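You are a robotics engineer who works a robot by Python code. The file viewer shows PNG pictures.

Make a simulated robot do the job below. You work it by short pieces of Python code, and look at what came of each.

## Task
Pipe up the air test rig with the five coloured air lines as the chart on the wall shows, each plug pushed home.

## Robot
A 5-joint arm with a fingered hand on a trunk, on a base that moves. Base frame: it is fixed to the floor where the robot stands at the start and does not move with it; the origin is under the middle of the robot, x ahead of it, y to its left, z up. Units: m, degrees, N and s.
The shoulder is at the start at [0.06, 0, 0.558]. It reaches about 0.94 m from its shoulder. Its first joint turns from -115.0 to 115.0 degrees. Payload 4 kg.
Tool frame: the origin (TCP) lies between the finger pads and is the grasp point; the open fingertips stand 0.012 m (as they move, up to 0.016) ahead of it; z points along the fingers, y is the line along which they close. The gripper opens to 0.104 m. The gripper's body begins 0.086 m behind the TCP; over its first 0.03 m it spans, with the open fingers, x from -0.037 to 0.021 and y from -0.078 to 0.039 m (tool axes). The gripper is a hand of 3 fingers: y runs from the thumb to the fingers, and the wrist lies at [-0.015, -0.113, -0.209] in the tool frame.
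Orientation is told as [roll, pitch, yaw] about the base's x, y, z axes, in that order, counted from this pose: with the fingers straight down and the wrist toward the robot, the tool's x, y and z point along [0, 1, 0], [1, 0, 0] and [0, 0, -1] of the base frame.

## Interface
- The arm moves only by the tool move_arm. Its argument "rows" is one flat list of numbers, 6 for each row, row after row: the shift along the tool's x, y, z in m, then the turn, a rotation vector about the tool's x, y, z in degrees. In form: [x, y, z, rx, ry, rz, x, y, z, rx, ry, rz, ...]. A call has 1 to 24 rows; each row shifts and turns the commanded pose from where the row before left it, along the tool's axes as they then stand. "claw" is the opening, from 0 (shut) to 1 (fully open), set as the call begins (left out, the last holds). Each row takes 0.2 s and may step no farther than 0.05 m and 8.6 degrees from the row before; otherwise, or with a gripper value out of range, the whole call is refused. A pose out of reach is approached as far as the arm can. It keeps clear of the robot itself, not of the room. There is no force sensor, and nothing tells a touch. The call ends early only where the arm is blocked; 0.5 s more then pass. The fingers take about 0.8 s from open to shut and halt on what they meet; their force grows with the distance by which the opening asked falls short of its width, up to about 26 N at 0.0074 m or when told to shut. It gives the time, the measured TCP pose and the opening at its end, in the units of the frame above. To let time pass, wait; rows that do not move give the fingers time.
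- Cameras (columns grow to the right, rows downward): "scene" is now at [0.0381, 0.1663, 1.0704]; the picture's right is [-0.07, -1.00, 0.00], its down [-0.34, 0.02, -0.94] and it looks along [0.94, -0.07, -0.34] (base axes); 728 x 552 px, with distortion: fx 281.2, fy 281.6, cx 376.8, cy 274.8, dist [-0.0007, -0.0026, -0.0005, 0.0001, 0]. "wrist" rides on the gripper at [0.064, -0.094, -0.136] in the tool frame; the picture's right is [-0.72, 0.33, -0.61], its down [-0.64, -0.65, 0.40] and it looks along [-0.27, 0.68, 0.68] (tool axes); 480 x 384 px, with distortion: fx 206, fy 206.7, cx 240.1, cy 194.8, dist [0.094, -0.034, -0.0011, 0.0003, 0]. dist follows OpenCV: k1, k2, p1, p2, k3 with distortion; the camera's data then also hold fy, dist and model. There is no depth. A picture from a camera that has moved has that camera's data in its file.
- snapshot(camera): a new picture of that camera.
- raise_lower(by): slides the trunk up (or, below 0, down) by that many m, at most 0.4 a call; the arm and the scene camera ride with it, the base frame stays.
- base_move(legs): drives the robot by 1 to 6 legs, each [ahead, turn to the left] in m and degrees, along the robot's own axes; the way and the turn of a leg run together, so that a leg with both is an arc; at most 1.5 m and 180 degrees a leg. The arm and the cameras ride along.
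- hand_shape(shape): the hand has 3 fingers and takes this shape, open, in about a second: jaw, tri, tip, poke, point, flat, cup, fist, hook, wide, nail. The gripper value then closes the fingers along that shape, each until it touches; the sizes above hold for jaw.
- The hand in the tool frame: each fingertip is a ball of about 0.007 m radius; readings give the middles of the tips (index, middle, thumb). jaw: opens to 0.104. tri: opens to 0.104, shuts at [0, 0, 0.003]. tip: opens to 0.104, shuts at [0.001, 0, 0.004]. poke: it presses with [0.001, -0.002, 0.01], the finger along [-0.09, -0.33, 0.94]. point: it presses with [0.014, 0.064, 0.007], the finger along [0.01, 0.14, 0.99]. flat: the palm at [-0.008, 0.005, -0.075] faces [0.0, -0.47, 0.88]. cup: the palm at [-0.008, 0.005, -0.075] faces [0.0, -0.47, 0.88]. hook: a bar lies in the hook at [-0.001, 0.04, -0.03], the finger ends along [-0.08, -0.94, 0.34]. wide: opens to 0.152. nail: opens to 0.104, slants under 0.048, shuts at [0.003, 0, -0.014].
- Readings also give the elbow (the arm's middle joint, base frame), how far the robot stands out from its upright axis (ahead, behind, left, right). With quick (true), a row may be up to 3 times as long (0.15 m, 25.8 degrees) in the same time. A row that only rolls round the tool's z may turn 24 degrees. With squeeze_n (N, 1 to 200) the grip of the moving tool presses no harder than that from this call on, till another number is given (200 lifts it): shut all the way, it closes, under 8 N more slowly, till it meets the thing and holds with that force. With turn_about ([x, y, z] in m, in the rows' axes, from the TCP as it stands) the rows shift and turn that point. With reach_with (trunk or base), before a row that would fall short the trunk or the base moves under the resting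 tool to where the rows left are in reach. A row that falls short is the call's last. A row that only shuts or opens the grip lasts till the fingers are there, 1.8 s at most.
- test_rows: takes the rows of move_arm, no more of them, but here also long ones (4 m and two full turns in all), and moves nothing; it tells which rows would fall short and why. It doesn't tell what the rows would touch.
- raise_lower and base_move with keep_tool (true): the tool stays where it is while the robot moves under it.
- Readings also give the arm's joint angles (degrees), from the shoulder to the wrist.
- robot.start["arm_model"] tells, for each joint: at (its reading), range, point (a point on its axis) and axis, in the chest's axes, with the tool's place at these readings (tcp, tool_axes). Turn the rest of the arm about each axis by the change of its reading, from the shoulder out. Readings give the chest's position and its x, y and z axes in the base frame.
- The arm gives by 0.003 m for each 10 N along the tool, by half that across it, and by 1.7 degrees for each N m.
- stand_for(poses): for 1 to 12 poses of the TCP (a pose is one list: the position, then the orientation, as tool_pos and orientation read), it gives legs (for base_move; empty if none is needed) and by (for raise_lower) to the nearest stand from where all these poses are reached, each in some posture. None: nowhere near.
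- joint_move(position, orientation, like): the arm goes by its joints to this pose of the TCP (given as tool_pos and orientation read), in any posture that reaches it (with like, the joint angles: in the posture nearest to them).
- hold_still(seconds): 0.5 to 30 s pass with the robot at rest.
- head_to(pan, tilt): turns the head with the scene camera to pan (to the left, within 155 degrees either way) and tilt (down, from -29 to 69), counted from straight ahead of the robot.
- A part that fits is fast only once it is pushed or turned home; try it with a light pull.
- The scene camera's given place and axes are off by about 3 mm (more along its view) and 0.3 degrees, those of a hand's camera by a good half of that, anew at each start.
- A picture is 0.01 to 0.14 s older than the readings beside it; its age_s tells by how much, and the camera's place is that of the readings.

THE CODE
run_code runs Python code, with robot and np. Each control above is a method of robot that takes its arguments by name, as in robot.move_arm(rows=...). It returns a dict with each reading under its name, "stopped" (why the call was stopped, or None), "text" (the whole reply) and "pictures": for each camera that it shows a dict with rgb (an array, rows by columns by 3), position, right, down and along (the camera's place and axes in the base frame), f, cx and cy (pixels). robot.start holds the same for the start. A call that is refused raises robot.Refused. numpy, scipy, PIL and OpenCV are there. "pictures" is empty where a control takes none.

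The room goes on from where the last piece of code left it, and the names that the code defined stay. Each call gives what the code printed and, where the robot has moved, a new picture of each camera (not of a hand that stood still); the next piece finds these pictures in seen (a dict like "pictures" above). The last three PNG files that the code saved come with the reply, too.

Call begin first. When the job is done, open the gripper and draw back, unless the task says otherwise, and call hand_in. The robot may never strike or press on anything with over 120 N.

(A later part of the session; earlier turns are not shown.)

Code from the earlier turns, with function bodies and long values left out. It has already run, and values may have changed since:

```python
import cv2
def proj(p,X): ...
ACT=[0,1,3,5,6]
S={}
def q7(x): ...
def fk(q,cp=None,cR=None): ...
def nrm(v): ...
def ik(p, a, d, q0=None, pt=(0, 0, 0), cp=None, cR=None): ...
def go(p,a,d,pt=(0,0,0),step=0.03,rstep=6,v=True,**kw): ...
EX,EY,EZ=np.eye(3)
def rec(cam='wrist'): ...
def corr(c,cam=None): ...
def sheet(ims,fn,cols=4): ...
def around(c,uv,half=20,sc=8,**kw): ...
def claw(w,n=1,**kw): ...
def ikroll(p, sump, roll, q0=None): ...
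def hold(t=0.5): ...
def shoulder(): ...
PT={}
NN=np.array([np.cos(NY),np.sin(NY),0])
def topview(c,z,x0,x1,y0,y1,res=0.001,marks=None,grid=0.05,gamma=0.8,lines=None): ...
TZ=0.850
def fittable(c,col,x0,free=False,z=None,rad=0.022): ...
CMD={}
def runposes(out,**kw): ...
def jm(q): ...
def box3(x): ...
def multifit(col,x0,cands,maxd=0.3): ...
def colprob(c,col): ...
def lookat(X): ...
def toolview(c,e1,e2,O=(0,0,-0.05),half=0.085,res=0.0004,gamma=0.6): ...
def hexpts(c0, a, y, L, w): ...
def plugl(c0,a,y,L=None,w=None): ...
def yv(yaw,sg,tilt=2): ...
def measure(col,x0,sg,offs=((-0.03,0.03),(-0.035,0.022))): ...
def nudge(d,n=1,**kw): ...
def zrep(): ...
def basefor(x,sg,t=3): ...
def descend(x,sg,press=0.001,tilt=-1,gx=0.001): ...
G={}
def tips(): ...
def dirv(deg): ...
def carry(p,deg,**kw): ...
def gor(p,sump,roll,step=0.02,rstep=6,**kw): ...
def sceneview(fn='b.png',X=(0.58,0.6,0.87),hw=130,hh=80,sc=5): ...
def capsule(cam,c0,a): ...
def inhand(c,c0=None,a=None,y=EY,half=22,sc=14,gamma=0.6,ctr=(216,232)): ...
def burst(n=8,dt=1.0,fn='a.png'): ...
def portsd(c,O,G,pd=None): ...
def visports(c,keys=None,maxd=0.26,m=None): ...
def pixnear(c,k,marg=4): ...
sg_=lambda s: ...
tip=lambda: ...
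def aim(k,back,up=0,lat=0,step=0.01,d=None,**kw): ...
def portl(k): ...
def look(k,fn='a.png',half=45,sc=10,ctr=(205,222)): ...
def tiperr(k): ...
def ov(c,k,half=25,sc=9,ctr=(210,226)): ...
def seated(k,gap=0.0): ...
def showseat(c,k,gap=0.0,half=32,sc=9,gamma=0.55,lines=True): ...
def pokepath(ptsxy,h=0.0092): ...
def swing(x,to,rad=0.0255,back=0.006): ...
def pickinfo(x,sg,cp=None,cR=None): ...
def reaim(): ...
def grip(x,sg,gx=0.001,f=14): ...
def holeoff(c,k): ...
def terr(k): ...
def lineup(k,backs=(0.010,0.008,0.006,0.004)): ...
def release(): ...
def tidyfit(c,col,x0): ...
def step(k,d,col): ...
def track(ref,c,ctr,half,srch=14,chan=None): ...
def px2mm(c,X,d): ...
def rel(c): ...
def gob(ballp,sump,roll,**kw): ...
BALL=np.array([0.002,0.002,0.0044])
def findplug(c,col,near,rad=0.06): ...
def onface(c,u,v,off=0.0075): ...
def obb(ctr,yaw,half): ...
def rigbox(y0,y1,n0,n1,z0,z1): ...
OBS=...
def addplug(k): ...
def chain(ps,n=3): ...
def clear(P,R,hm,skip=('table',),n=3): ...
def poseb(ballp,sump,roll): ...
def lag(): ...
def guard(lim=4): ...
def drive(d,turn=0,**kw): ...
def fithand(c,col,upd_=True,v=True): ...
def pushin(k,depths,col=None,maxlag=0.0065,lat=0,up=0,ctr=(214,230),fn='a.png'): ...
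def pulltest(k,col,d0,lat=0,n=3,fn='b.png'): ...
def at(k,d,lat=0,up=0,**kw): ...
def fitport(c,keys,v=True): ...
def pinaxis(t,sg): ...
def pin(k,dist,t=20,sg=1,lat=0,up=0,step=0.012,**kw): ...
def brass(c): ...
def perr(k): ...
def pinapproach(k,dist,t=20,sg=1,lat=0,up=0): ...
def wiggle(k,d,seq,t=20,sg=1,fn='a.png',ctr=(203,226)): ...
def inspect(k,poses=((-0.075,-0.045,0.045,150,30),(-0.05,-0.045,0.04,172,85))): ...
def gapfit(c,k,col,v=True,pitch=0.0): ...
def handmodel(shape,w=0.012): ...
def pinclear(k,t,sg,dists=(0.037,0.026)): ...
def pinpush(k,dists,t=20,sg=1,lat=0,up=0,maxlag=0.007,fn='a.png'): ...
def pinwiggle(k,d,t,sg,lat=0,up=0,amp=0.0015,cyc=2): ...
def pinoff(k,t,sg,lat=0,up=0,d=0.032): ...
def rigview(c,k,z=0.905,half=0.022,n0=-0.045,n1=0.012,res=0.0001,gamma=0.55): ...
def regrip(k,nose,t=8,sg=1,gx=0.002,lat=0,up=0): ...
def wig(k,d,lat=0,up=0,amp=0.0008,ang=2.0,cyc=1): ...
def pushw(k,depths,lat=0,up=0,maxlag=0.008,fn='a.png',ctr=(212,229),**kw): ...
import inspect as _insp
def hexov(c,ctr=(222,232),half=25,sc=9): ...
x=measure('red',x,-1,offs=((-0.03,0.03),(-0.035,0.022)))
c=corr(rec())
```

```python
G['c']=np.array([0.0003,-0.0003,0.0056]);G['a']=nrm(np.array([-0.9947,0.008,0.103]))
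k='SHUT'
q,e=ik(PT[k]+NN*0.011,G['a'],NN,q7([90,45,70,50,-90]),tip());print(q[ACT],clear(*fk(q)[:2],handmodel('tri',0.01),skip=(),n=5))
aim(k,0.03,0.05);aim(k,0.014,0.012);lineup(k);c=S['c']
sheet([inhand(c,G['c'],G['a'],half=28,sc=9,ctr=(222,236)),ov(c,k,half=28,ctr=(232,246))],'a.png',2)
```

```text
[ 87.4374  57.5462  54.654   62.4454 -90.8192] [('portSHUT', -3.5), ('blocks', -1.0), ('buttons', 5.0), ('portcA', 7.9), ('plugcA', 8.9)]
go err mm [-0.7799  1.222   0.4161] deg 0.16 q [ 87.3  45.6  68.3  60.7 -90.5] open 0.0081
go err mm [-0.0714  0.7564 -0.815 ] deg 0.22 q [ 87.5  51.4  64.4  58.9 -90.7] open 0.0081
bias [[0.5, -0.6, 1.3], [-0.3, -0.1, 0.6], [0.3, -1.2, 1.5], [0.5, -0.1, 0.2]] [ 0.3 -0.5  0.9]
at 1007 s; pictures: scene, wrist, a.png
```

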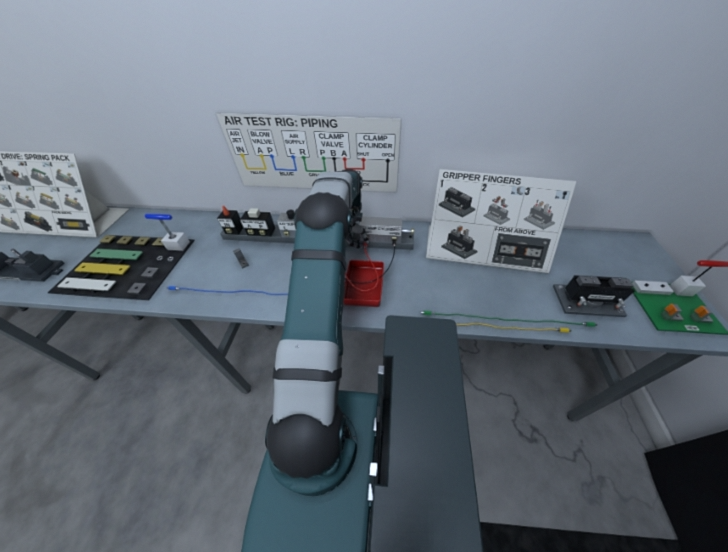

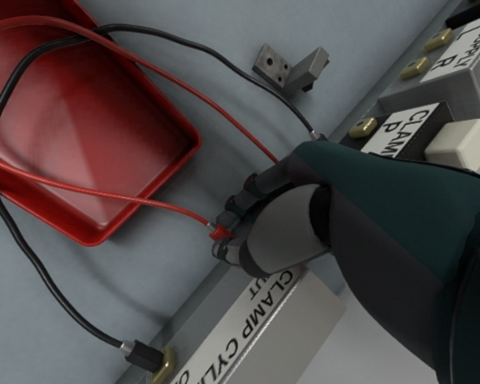

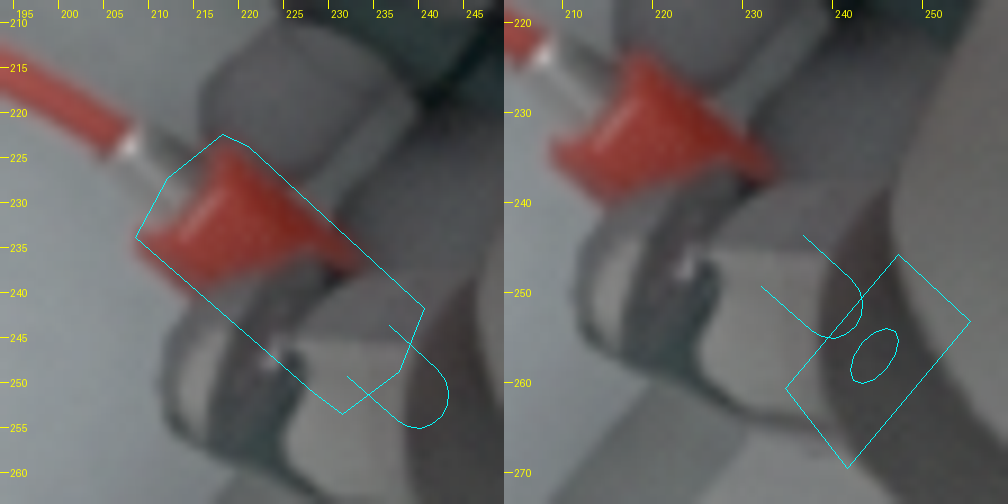

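```python
claw(0,squeeze_n=22);hold();tips()
pushw(k,[-0.001,0.001,0.003,0.005,0.007],lat=0.0003,fn='b.png',ctr=(222,232),maxlag=0.003)
```

```text
open 0.0069 [[7.7, 10.5, 4.4], [-8.2, 8.7, 2.9], [-0.1, -11.1, 3.5]]
want -1.0 got [-1.4  1.1 -2.2] lag 0.4 open 0.0068 [[7.9, 11.4, 3.8], [-8.1, 9.6, 3.3], [0.5, -10.9, 3.2]]
want 1.0 got [ 1.1 -0.3 -0.3] lag -0.1 open 0.0065 [[7.9, 11.4, 3.8], [-8.1, 9.6, 3.3], [0.3, -8.4, 2.6]]
want 3.0 got [ 3.7 -0.7 -1.1] lag -0.7 open 0.0 [[9.4, 4.9, 3.4], [-11.4, -2.9, 1.0], [0.2, 2.5, 0.1]]
want 5.0 got [ 4.7 -0.3  1. ] lag 0.3 open 0.0 [[9.4, 3.7, 4.4], [-10.6, -4.5, -1.5], [-1.9, 5.9, -1.6]]
want 7.0 got [ 6.5 -0.7 -0.4] lag 0.5 open 0.0 [[8.4, 4.1, 4.4], [-11.5, -6.0, -1.7], [-0.9, 7.3, -1.2]]
at 1025 s; pictures: scene, wrist, b.png
```

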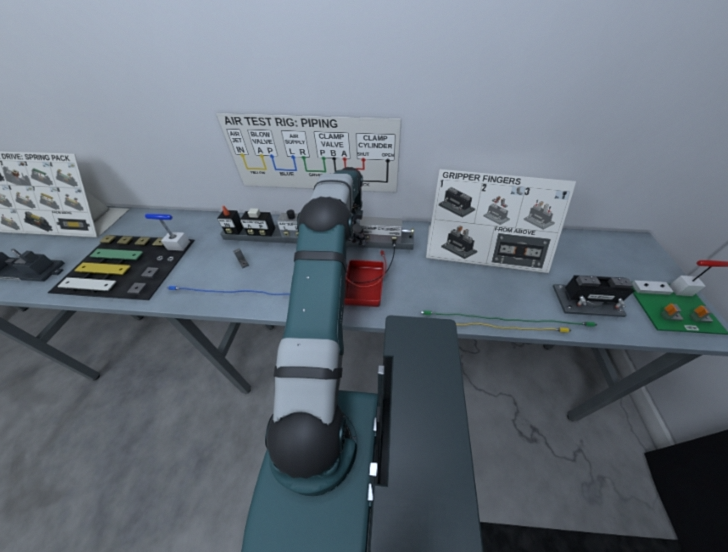

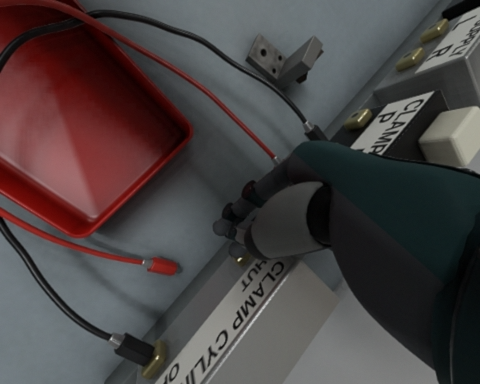

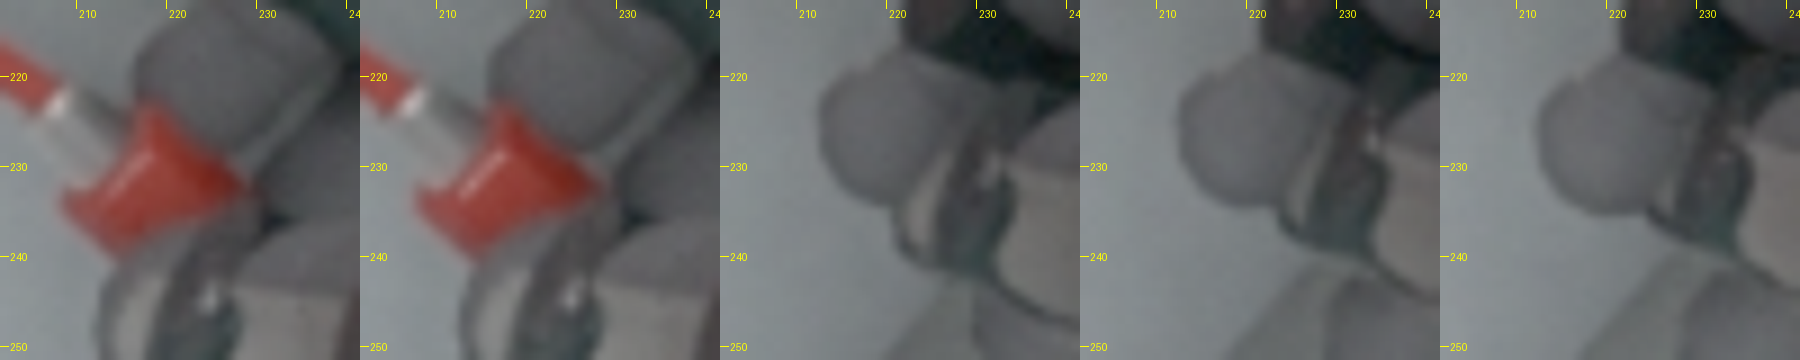

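```python
nudge(-NN*0.02+EZ*0.004,3);claw(0.028);nudge(-NN*0.03+EZ*0.04,4);hold();c=corr(rec())
topview(c,TZ+0.006,0.52,0.76,0.18,0.46,0.0004).save('a.png')
print(findplug(c,'red',(0.68,0.29),0.06))
for kk,(ct,Rb,hf) in OBS.items(): print(kk,ct.round(3),hf.round(3))
```

```text
[0.6255 0.2764 0.856 ]
table [0.65 0.5  0.8 ] [0.26 1.3  0.05]
rail [0.749 0.544 0.863] [0.032 0.368 0.013]
blocks [0.747 0.557 0.904] [0.029 0.335 0.053]
buttons [0.742 0.642 0.97 ] [0.02 0.24 0.02]
tray [0.546 0.328 0.868] [0.084 0.06  0.018]
clip2 [0.647 0.511 0.874] [0.011 0.013 0.025]
clip2f [0.625 0.503 0.855] [0.02  0.012 0.005]
clip1 [0.612 0.787 0.874] [0.011 0.013 0.025]
clip1f [0.594 0.771 0.855] [0.02  0.012 0.005]
portIN [0.701 0.859 0.905] [0.004 0.008 0.009]
portbA [0.705 0.776 0.905] [0.004 0.008 0.009]
portbP [0.707 0.732 0.905] [0.004 0.008 0.009]
portL [0.711 0.641 0.905] [0.004 0.008 0.009]
portR [0.713 0.597 0.905] [0.004 0.008 0.009]
portcP [0.717 0.513 0.905] [0.004 0.008 0.009]
portcB [0.719 0.469 0.905] [0.004 0.009 0.009]
portcA [0.721 0.425 0.905] [0.004 0.009 0.009]
portSHUT [0.725 0.348 0.905] [0.004 0.009 0.009]
portOPEN [0.73  0.248 0.905] [0.004 0.009 0.009]
plugcB [0.696 0.468 0.905] [0.019 0.007 0.007]
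plugOPEN [0.707 0.247 0.905] [0.019 0.007 0.007]
plugcA [0.698 0.424 0.905] [0.019 0.007 0.007]
at 1029 s; pictures: scene, wrist, a.png
```

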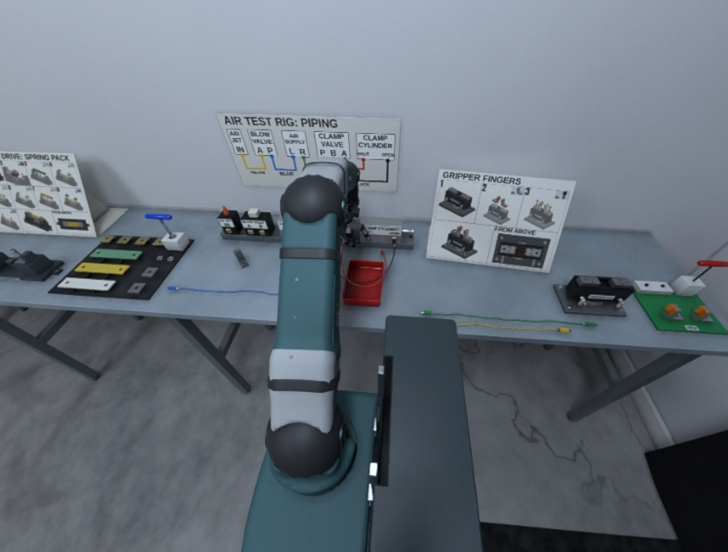

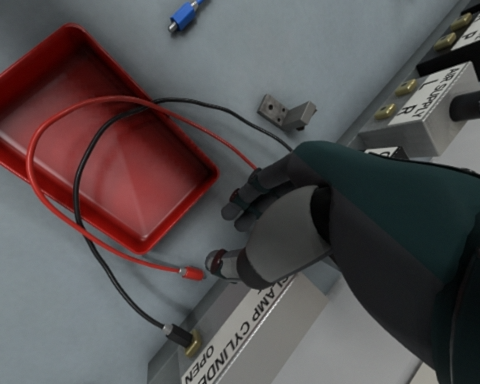

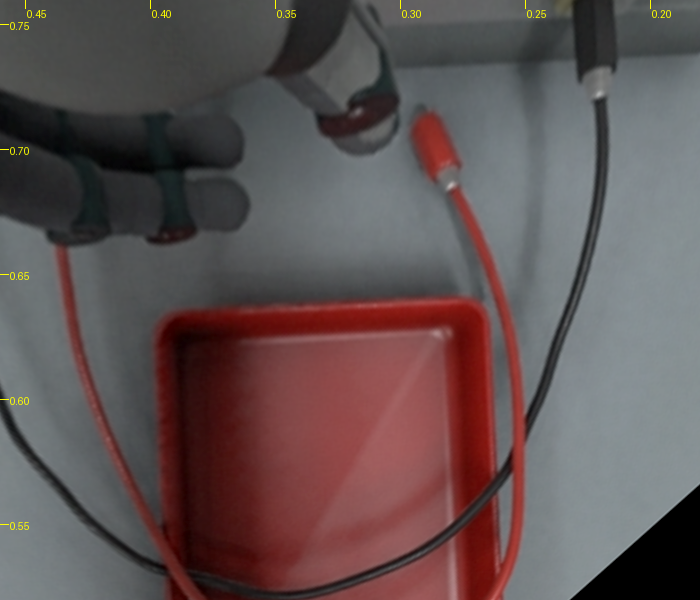

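```python
W=[c]
gor([0.67,0.36,0.97],172,-90);hold();W.append(corr(rec()))
gor([0.69,0.27,0.985],172,-90);hold();W.append(corr(rec()))
gor([0.70,0.215,0.96],172,-90) if False else None
sheet([around(w,proj(w,np.array([[0.67,0.275,0.865]]))[0].astype(int),55,5,gamma=0.7) for w in W],'a.png',3)
for w in W: print(w['position'])
```

```text
Traceback (most recent call last):
  File "code114", line 5, in <module>
    sheet([around(w,proj(w,np.array([[0.67,0.275,0.865]]))[0].astype(int),55,5,gamma=0.7) for w in W],'a.png',3)
           ~~~~~~^^^^^^^^^^^^^^^^^^^^^^^^^^^^^^^^^^^^^^^^^^^^^^^^^^^^^^^^^^^^^^^^^^^^^^^^
  File "code15", line 30, in around
    u,v=int(round(uv[0])),int(round(uv[1]));return zoomim(c,(u-half,v-half,u+half,v+half),sc,**kw)
                  ~~^^^
IndexError: invalid index to scalar variable.
at 1032 s; pictures: scene, wrist
```

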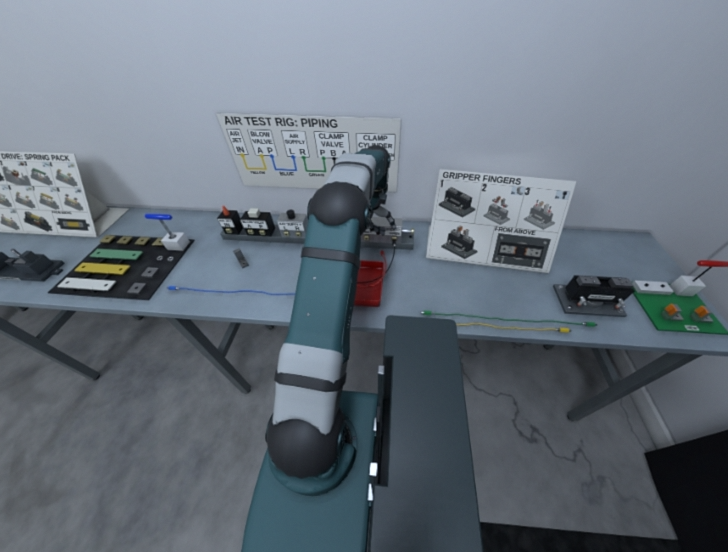

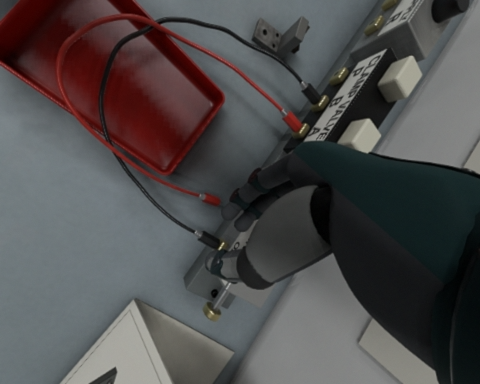

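```python
def bil(f,uv): return cv2.remap(f.astype(np.float32),uv[:,0].astype(np.float32).reshape(-1,1),uv[:,1].astype(np.float32).reshape(-1,1),cv2.INTER_LINEAR).ravel()
F=[colprob(w,'red') for w in W]
for xx in (0.705,0.695,0.68,0.67,0.66,0.65,0.64,0.63,0.62,0.60,0.58):
    Y,Z=np.meshgrid(np.arange(0.235,0.30,0.0005),np.arange(0.85,0.91,0.0005));P=np.c_[np.full(Y.size,xx),Y.ravel(),Z.ravel()]
    sc=np.ones(len(P))
    for w,f in zip(W,F): sc*=bil(f,proj(w,P))
    m=sc>0.6*sc.max();print(xx,sc.max().round(2),P[m].mean(0)[1:].round(4),P[m].std(0)[1:].round(4))
sheet([topview(w,0.865,0.56,0.74,0.21,0.35,0.0003,grid=0.02) for w in W],'a.png',3)
```

```text
0.705 0.68 [0.2883 0.8591] [0.0027 0.0056]
0.695 0.77 [0.2871 0.8656] [0.0025 0.007 ]
0.68 0.28 [0.2793 0.8626] [0.001  0.0025]
0.67 0.38 [0.2768 0.8683] [0.0013 0.0032]
0.66 0.44 [0.2738 0.8716] [0.0012 0.0032]
0.65 0.53 [0.2711 0.8745] [0.0011 0.0031]
0.64 0.46 [0.2687 0.8722] [0.0011 0.0109]
0.63 0.72 [0.2878 0.8796] [0.0084 0.0124]
0.62 0.74 [0.2763 0.8826] [0.0054 0.0153]
0.6 0.8 [0.2789 0.8842] [0.0073 0.0174]
0.58 0.83 [0.2749 0.8843] [0.0062 0.0159]
at 1032 s; pictures: a.png
```

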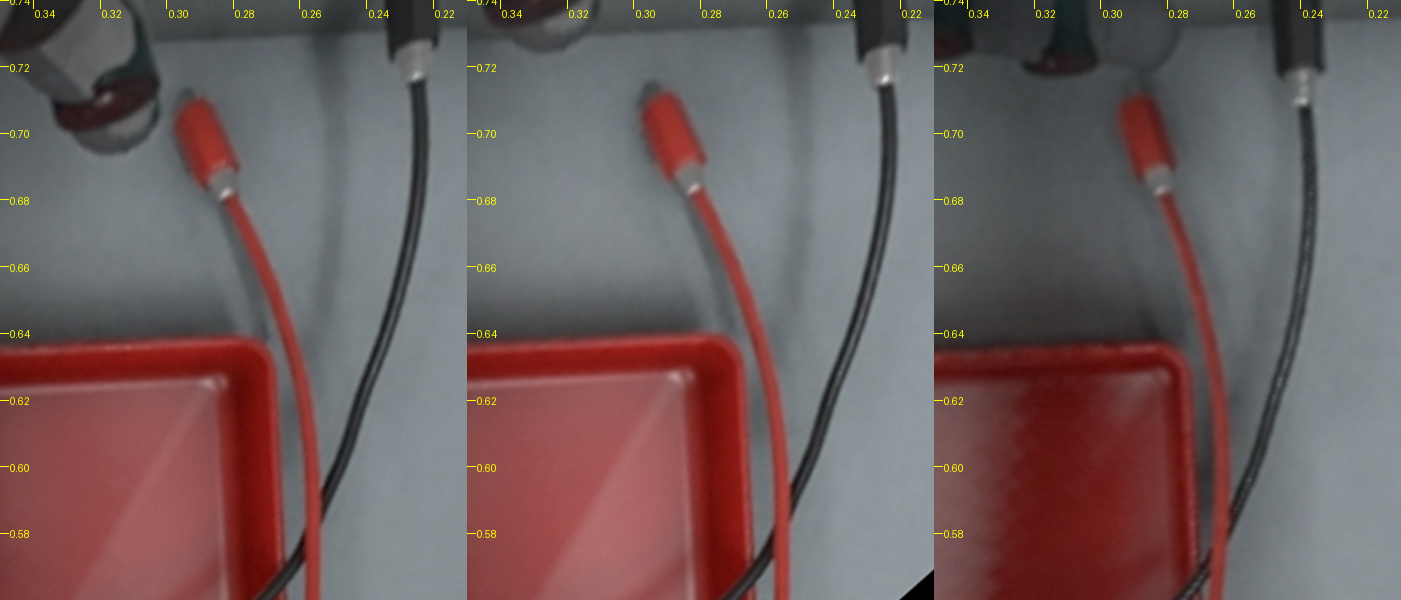

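```python
Hp=np.array([0.669,0.2765,0.8685]);Hd=nrm(np.array([1,0.29,-0.3]))
OBS['bhose']=(np.array([0.665,0.248,0.902]),np.eye(3),np.array([0.03,0.003,0.003]))
for t in (-10,0,10,15,20,25,30):
    q,e=ik(Hp,pinaxis(t,-1),Hd,q7([90,45,70,50,-80]),np.array([0,0,0.001]));P,R,_=fk(q)
    print(t,q[ACT].round(),round(e,5),'sump',(q[1]+q[3]+q[5]).round(),'y',R[:,1].round(2),clear(P,R,handmodel('tri',0.02),skip=(),n=5))
```

```text
-10 [  94.   84.   12.  104. -101.] 0.0176 sump 201.0 y [-0.35  0.79 -0.5 ] [('table', -2.3), ('tray', 1.3), ('blocks', 5.2), ('bhose', 8.3), ('plugOPEN', 14.6)]
0 [  94.   74.   31.   92. -107.] 0.0 sump 196.0 y [-0.38  0.78 -0.51] [('table', -2.0), ('bhose', 7.7), ('plugOPEN', 7.9), ('blocks', 8.1), ('tray', 8.1)]
10 [  94.   61.   54.   72. -113.] 0.0 sump 188.0 y [-0.38  0.75 -0.55] [('table', -1.5), ('tray', 1.7), ('bhose', 7.8), ('plugOPEN', 9.4), ('blocks', 27.5)]
15 [  94.   57.   62.   65. -116.] 0.0 sump 184.0 y [-0.38  0.73 -0.57] [('tray', -3.1), ('table', -1.2), ('bhose', 8.0), ('plugOPEN', 10.4), ('blocks', 37.2)]
20 [  94.   53.   69.   57. -120.] 0.0 sump 180.0 y [-0.38  0.7  -0.6 ] [('tray', -7.9), ('table', -1.1), ('bhose', 8.2), ('plugOPEN', 11.5), ('portOPEN', 43.8)]
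25 [  94.   50.   76.   50. -123.] 0.0 sump 176.0 y [-0.38  0.68 -0.63] [('tray', -12.1), ('table', -2.0), ('bhose', 8.5), ('plugOPEN', 12.7), ('portOPEN', 44.6)]
30 [  94.   48.   81.   43. -127.] 0.0 sump 172.0 y [-0.39  0.65 -0.66] [('tray', -15.4), ('table', -2.9), ('bhose', 8.9), ('plugOPEN', 13.6), ('portOPEN', 45.1)]
at 1032 s; pictures: none, as the robot has not moved
```

```python
hx=np.array([0.65,0.66,0.67,0.68]);hy=np.array([0.2711,0.2738,0.2768,0.2798]);hz=np.array([0.8745,0.8716,0.8683,0.8648])
res=[]
for xx in (0.658,0.662,0.666,0.67):
  Hp=np.array([xx,np.interp(xx,hx,hy),np.interp(xx,hx,hz)])
  for sp in range(165,200,5):
    for ro in range(-120,-70,5):
      q,e=ikroll(Hp,sp,ro,q7([94,60,55,70,ro]))
      if e>1e-4: continue
      P,R,_=fk(q);P=P-R@np.array([0,0,0.002]);cl=clear(P,R,handmodel('tri',0.018),skip=(),n=3);d=R.T@Hd
      if abs(d[1])<0.2 and abs(d[2])<0.3: res.append((cl[0][1],xx,sp,ro,d.round(2),cl))
res.sort(key=lambda t:-t[0])
for r_ in res[:12]: print(r_)
```

```text
(2.7, 0.658, 195, -100, array([-0.99,  0.11, -0.05]), [('table', 2.7), ('tray', 2.8), ('bhose', 4.6)])
(2.4, 0.658, 195, -95, array([-0.98,  0.18, -0.11]), [('table', 2.4), ('bhose', 4.5), ('tray', 5.5)])
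(2.0, 0.658, 190, -100, array([-0.99,  0.16,  0.01]), [('tray', 2.0), ('table', 3.0), ('bhose', 4.7)])
(1.8, 0.662, 190, -100, array([-0.99,  0.16,  0.01]), [('table', 1.8), ('tray', 5.9), ('bhose', 5.9)])
(1.7, 0.662, 195, -105, array([-1.  ,  0.04,  0.  ]), [('table', 1.7), ('tray', 2.5), ('bhose', 6.0)])
(1.6, 0.662, 190, -105, array([-0.99,  0.09,  0.07]), [('tray', 1.6), ('table', 2.0), ('bhose', 6.0)])
(1.4, 0.662, 195, -100, array([-0.99,  0.11, -0.05]), [('table', 1.4), ('bhose', 5.9), ('tray', 6.7)])
(1.4, 0.666, 180, -105, array([-0.96,  0.2 ,  0.19]), [('table', 1.4), ('tray', 2.4), ('bhose', 7.4)])
(1.1, 0.662, 195, -95, array([-0.98,  0.18, -0.11]), [('table', 1.1), ('bhose', 5.7), ('tray', 9.5)])
(1.0, 0.666, 185, -105, array([-0.98,  0.14,  0.13]), [('table', 1.0), ('tray', 4.6), ('bhose', 7.4)])
(0.9, 0.662, 185, -105, array([-0.98,  0.15,  0.13]), [('tray', 0.9), ('table', 2.3), ('bhose', 6.0)])
(0.9, 0.666, 190, -110, array([-0.99,  0.02,  0.12]), [('table', 0.9), ('tray', 1.5), ('bhose', 7.6)])
at 1032 s; pictures: none, as the robot has not moved
```

```python
Hp=np.array([0.663,0.2747,0.8706]);sp,ro=190,-100
q,e=ikroll(Hp,sp,ro,q7([94,60,55,70,ro]));P,R,_=fk(q);P0=P-R@np.array([0,0,0.002])
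for f in (0.08,0.05,0.03,0.02,0.01,0):
    q,e=ikroll(P0-R[:,2]*f*0.5+EZ*f*0.55,sp,ro,q);print(f,e,q[ACT].round(),clear(*fk(q)[:2],handmodel('tri',0.018),skip=(),n=3))
claw(0.018)
gor([0.66,0.30,0.98],180,-95);gor(P0-R[:,2]*0.04+EZ*0.044,sp,ro);gor(P0-R[:,2]*0.012+EZ*0.013,sp,ro,step=0.01);print(lag());c1=corr(rec())
hl=np.c_[hx,hy,hz]
sheet([around(c1,(222,236),45,6,gamma=0.7,lines=[proj(c1,hl)])],'a.png',1)
```

```text
0.08 3.3078060704681324e-11 [  92.   59.   46.   85. -100.] [('blocks', 47.4), ('plugOPEN', 48.9), ('tray', 49.7)]
0.05 4.992308524657588e-10 [  92.   60.   48.   81. -100.] [('tray', 24.2), ('bhose', 25.1), ('plugOPEN', 25.8)]
0.03 2.0659868206740293e-10 [  93.   62.   49.   79. -100.] [('bhose', 11.8), ('tray', 12.3), ('plugOPEN', 19.0)]
0.02 2.64052878255707e-12 [  93.   62.   49.   78. -100.] [('tray', 8.8), ('bhose', 8.9), ('plugOPEN', 17.1)]
0.01 3.804857758195528e-12 [  94.   63.   49.   78. -100.] [('tray', 7.5), ('bhose', 7.7), ('table', 11.0)]
0 5.463386444928173e-12 [  94.   64.   49.   77. -100.] [('table', 1.4), ('bhose', 6.2), ('tray', 6.8)]
[ 0.507  -0.5411  0.0104]
at 1038 s; pictures: scene, wrist, a.png
```

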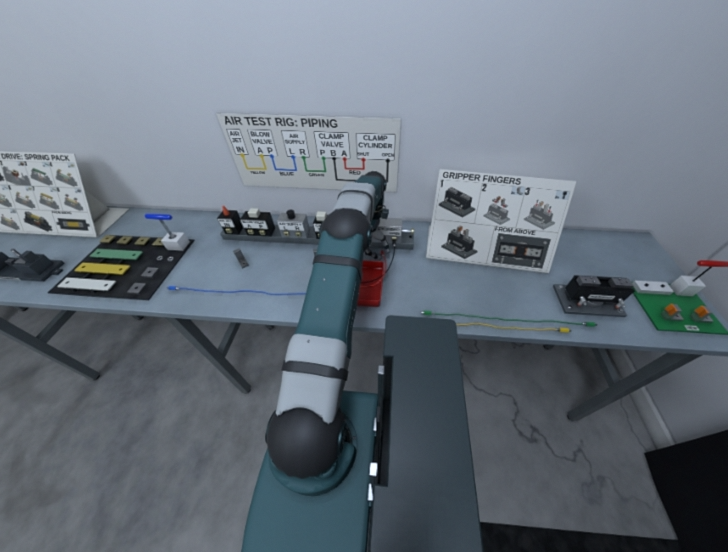

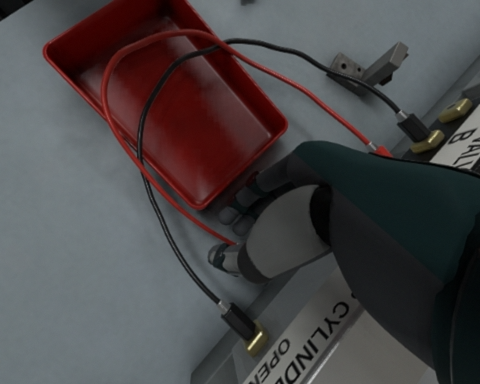

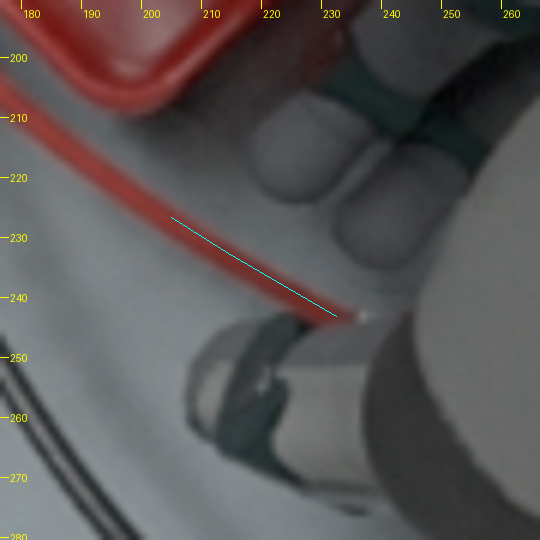

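```python
gor(P0,sp,ro,step=0.004);print(lag());cs=[corr(rec())]
claw(0,squeeze_n=5);hold();tips();cs.append(corr(rec()))
gor(P0-R[:,2]*0.008+EZ*0.012,sp,ro,step=0.005);hold();tips();cs.append(corr(rec()))
sheet([around(c,(222,236),45,6,gamma=0.7) for c in cs],'a.png',3)
```

```text
[ 1.0867 -0.6773  0.8872]
open 0.0 [[10.2, 3.2, 4.1], [-7.7, 4.8, 5.3], [0.9, -7.9, 5.1]]
open 0.0 [[10.2, 3.2, 4.1], [-7.6, 5.0, 4.9], [0.9, -7.9, 5.1]]
at 1044 s; pictures: scene, wrist, a.png
```

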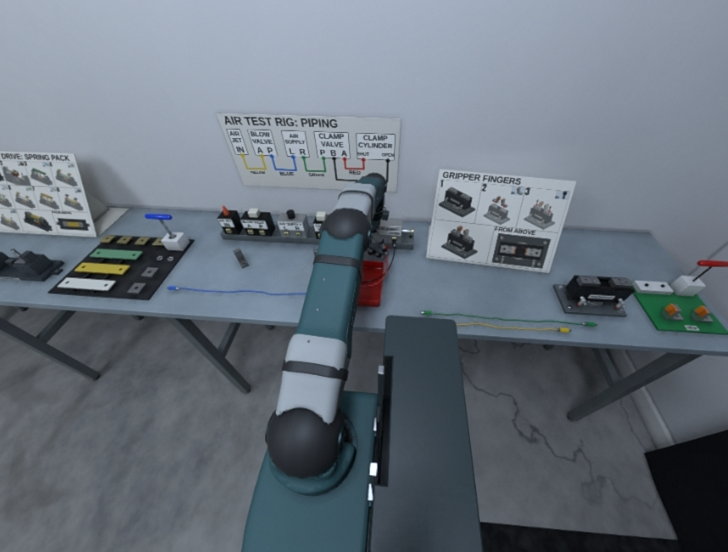

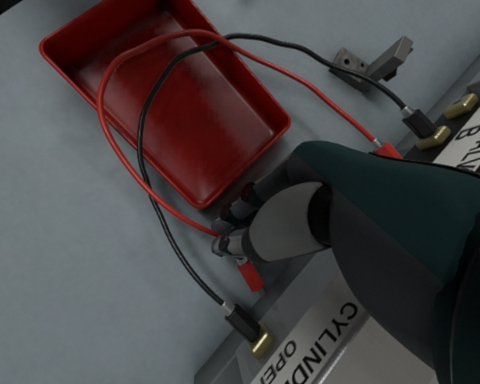

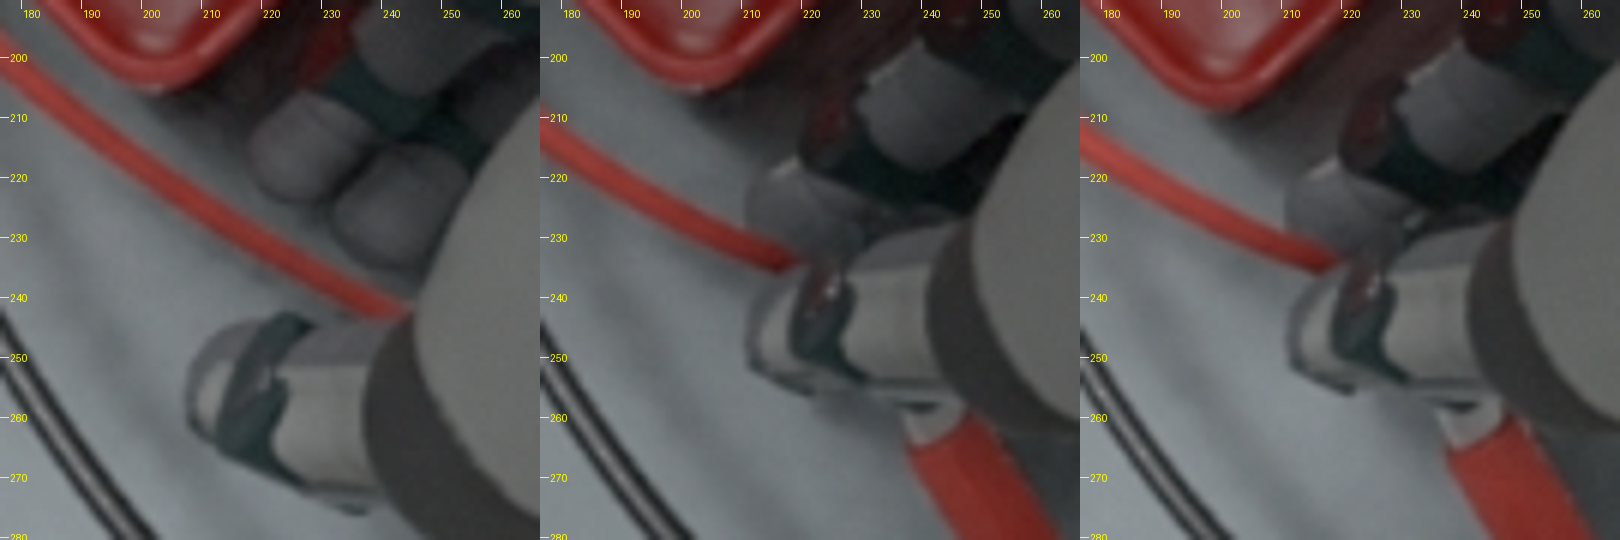

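```python
p=CMD['p'].copy()
gor(p+[0,0.022,0.012],188,-100,step=0.008);gor(p+[-0.02,0.03,0.08],178,-92,step=0.012);hold();cs=[corr(rec())]
gor([0.60,0.27,0.975],170,-75,step=0.015);hold();cs.append(corr(rec()));tips()
sheet([around(c,(232,256),70,4,gamma=0.7) for c in cs],'a.png',3)
```

```text
open 0.0 [[10.2, 3.2, 4.1], [-7.6, 5.0, 4.9], [-0.5, -8.3, 3.6]]
at 1050 s; pictures: scene, wrist, a.png
```

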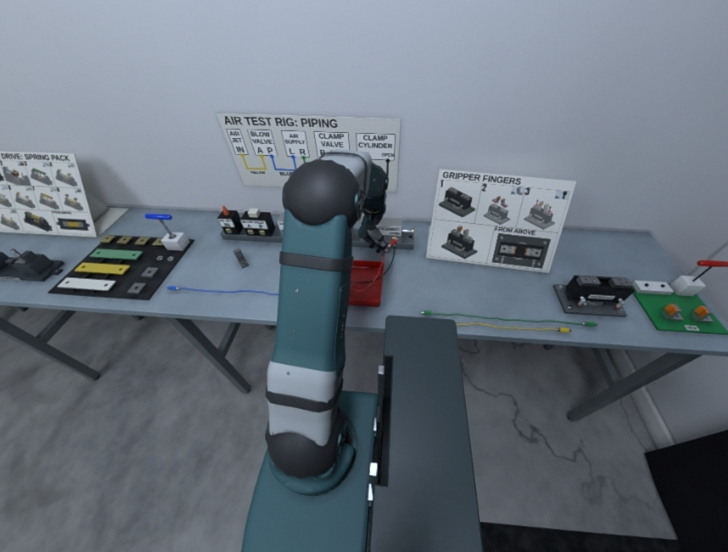

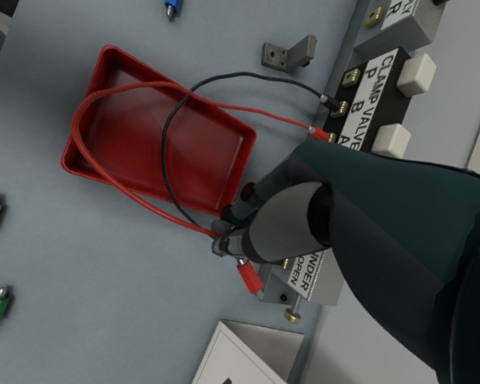

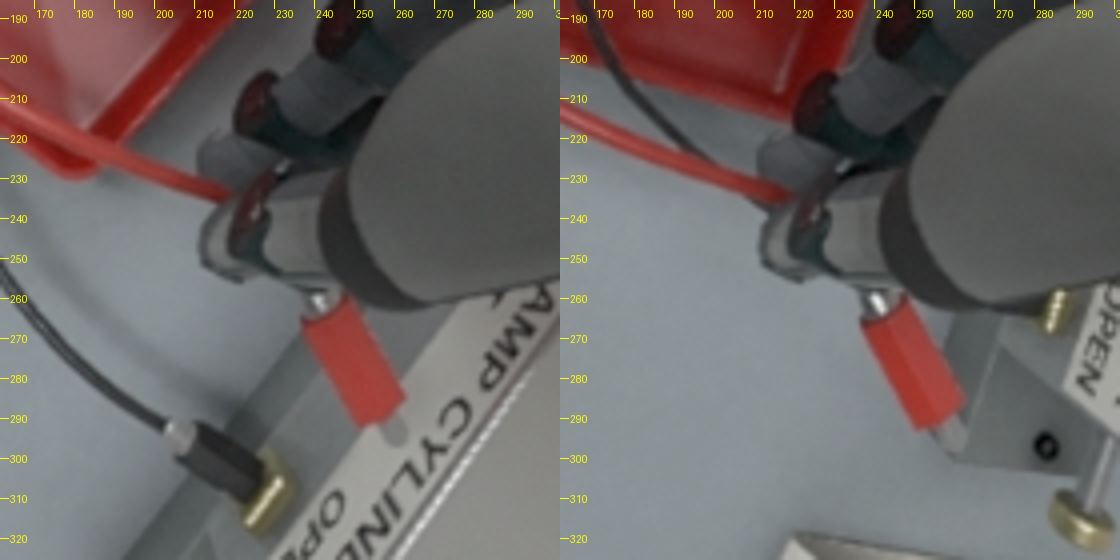

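```python
gor([0.57,0.20,0.96],155,-40,step=0.015);drive(-0.10);
gor([0.555,0.085,0.90],146,-15,step=0.015);hold();c=corr(rec());tips();print(shoulder())
topview(c,0.9,0.44,0.66,-0.02,0.24,0.0004).save('a.png')
```

```text
open 0.0 [[10.2, 3.2, 4.1], [-7.6, 5.0, 4.9], [-0.5, -8.3, 3.6]]
[0.058  0.2294 1.098 ]
at 1060 s; pictures: scene, wrist, a.png
```

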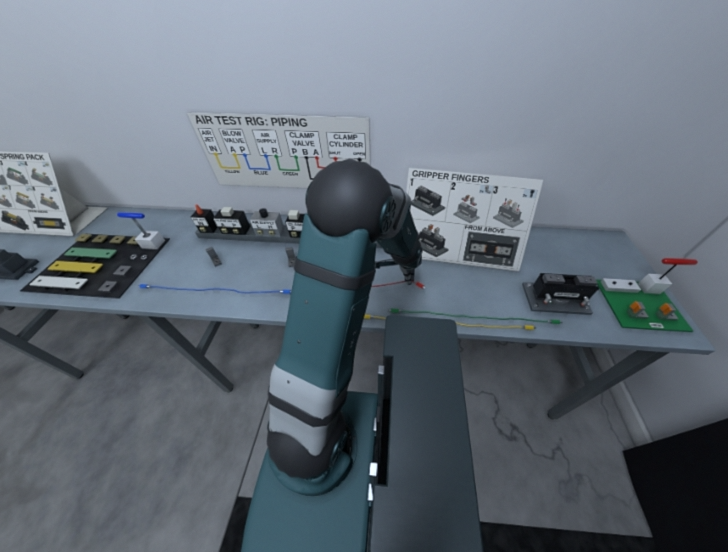

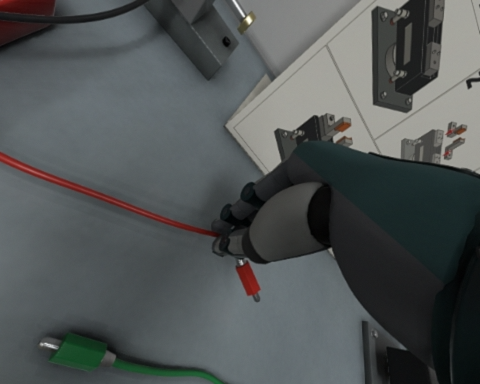

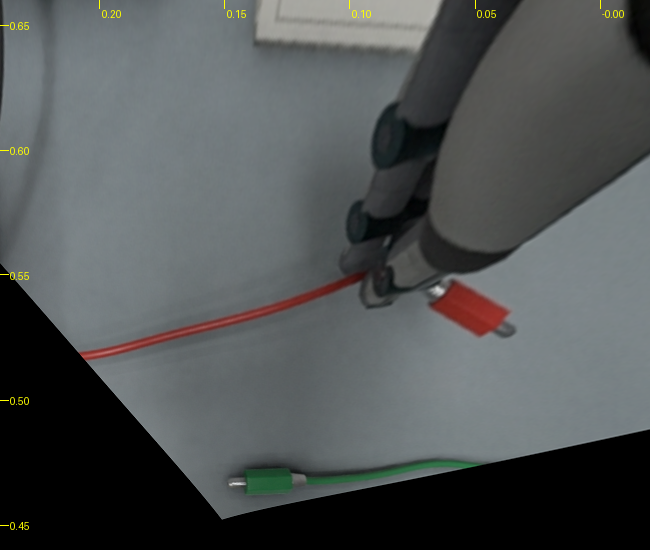

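```python
gor([0.54,0.072,0.875],145,-14,step=0.01);gor([0.54,0.072,0.8635],145,-14,step=0.004);print(lag())
claw(0.008);hold();claw(0.028);hold();nudge([0,0,0.04],4);hold();c=corr(rec())
topview(c,TZ+0.006,0.44,0.66,-0.04,0.22,0.0004).save('a.png')
```

```text
[ 0.1     1.3999 -0.3   ]
at 1067 s; pictures: scene, wrist, a.png
```

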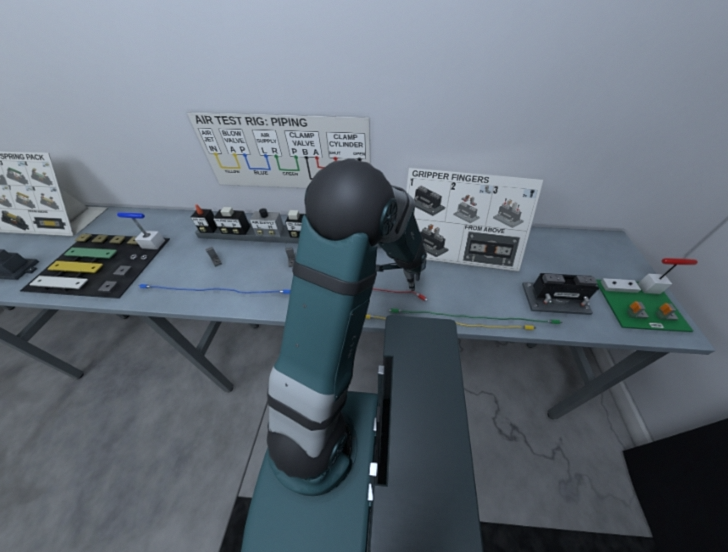

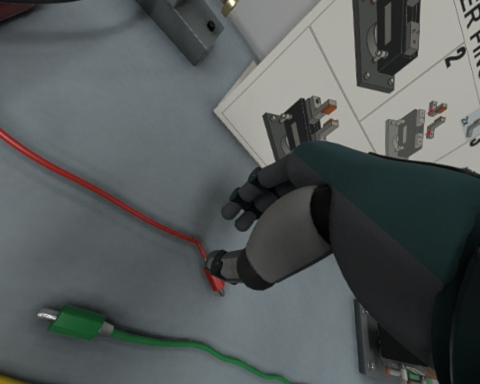

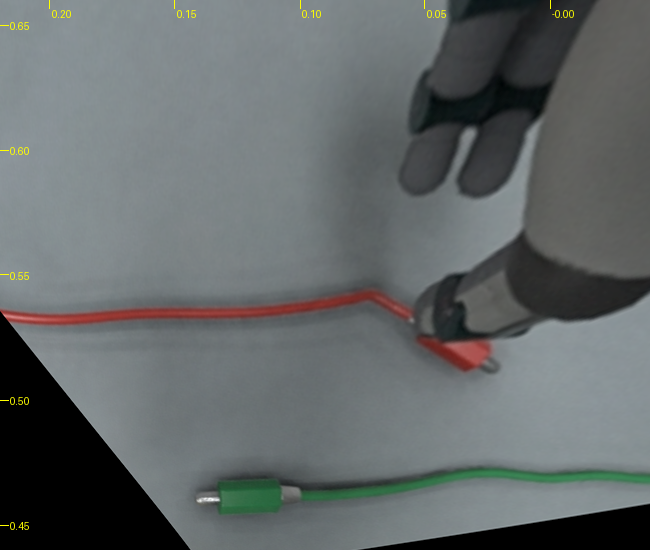

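```python
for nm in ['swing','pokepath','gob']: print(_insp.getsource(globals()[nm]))
print(BALL)
gor(CMD['p']+[0.0,-0.035,0.01],145,-14);hold();c=corr(rec());x=fittable(c,'red',[0.521,0.04,np.radians(-120)]);print(x,np.degrees(x[2]))
topview(c,TZ+0.006,0.44,0.60,-0.02,0.16,0.0003,marks=[x[:2]]).save('a.png')
```

```text
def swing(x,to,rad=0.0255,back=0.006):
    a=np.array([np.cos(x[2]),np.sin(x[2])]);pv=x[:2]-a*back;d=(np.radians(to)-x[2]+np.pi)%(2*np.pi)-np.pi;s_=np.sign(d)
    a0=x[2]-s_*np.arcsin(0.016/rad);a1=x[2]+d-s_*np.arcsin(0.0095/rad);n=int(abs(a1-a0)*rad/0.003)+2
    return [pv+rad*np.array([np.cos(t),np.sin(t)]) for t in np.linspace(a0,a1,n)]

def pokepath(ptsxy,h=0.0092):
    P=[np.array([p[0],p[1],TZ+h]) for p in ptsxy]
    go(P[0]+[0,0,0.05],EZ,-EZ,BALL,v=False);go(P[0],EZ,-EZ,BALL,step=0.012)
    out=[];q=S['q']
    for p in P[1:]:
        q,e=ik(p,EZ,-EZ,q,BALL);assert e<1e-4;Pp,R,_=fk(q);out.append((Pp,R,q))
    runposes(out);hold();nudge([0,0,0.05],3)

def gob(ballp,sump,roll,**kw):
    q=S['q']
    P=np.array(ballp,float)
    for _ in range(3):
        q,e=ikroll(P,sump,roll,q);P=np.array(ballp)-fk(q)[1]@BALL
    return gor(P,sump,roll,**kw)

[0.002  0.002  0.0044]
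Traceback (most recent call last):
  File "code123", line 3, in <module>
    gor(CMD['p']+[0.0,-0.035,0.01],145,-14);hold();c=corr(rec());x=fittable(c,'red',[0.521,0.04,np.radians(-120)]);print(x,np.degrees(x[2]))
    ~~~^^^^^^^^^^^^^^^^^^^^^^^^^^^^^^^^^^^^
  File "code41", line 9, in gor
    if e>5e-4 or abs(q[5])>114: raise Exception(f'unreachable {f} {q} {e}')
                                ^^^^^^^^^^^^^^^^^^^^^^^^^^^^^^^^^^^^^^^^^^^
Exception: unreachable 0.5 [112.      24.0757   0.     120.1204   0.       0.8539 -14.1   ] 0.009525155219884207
at 1067 s; pictures: none, as the robot has not moved
```

```python
drive(-0.10);print(shoulder())
go([0.525,0.0,TZ+0.045],EY,yv(np.radians(-100),-1,-1)[1],(0,0,0.005));hold();c=corr(rec());x=fittable(c,'red',[0.521,0.04,np.radians(-120)]);print(x,np.degrees(x[2]))
pp=swing(x,-97,rad=0.048,back=0.034)
topview(c,TZ+0.006,0.44,0.60,-0.02,0.16,0.0003,marks=[x[:2]],lines=[pp]).save('a.png')
```

```text
[0.0625 0.1294 1.0967]
go err mm [-0.2643  0.2688 -0.6787] deg 0.00 q [109.4  21.5 127.8  -6.   -8.7] open 0.0293
[ 0.5232  0.0378 -2.1384] -122.51932361343246
at 1071 s; pictures: scene, wrist, a.png
```

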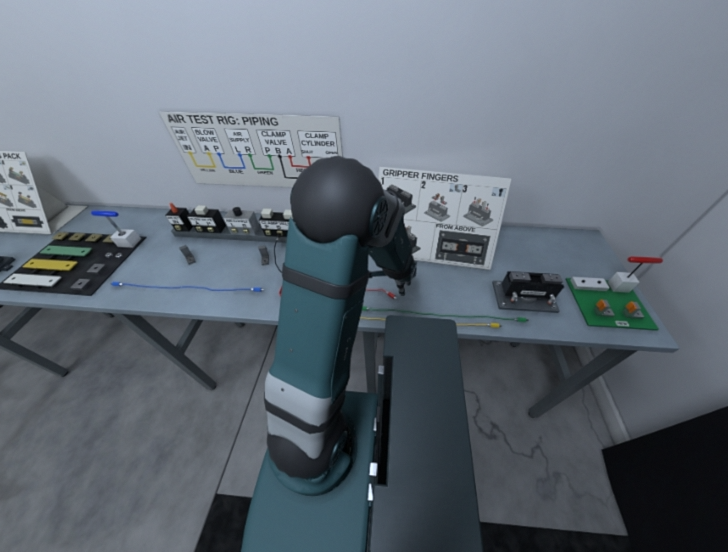

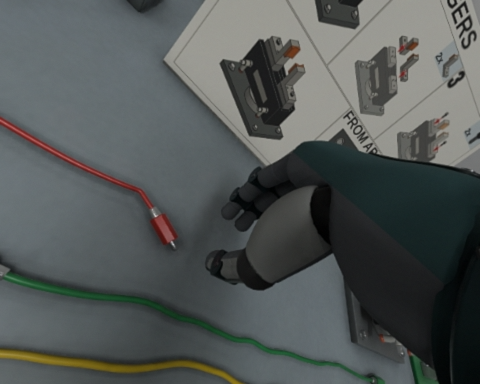

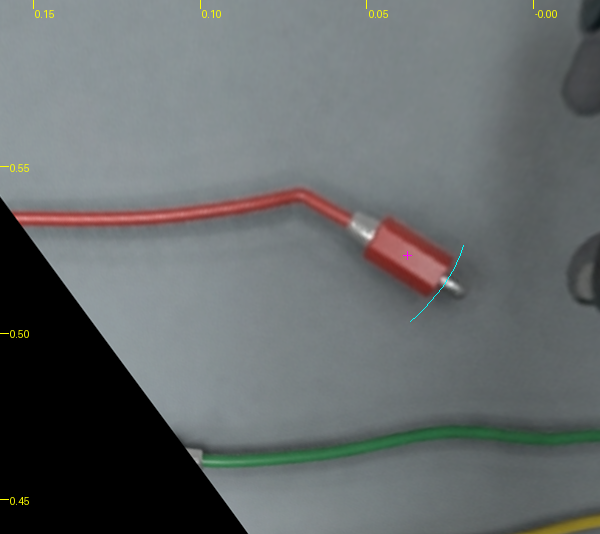

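```python
claw(0.05);hold();TB=np.array(S['r']['fingertips'][2]);print(TB)
def thumbpath(pp,TB,h=0.0085,yaw=-100,tilt=6):
    y=yv(np.radians(yaw),-1,tilt)[1];P=[np.array([p[0],p[1],TZ+h]) for p in pp]
    go(P[0]+[0,0,0.035],EY,y,TB,v=False);go(P[0],EY,y,TB,step=0.008)
    out=[];q=S['q']
    for p in P[1:]:
        q,e=ik(p,EY,y,q,TB);assert e<1e-4;Pp,R,_=fk(q);out.append((Pp,R,q))
    runposes(out);hold();S['c']=corr(rec());nudge([-0.003,0,0.035],3)
pp=[np.array([0.497,0.030])+(np.array([0.535,0.019])-np.array([0.497,0.030]))*f for f in np.linspace(0,1,12)]
thumbpath(pp,TB);c0=S['c']
go([0.545,-0.005,TZ+0.045],EY,yv(np.radians(-100),-1,-1)[1],(0,0,0.005));hold();c=corr(rec())
sheet([topview(cc,TZ+0.006,0.46,0.62,-0.02,0.16,0.0003,lines=[pp]) for cc in (c0,c)],'a.png',2)
```

```text
[ 0.0003 -0.0331  0.0032]
go err mm [-0.8955  0.2114 -0.1843] deg 0.32 q [106.9  26.8 132.7 -22.7  -5.3] open 0.0498
go err mm [ 1.438   0.7862 -0.3802] deg 0.10 q [109.3  23.6 123.8  -4.   -8.3] open 0.0503
at 1080 s; pictures: scene, wrist, a.png
```

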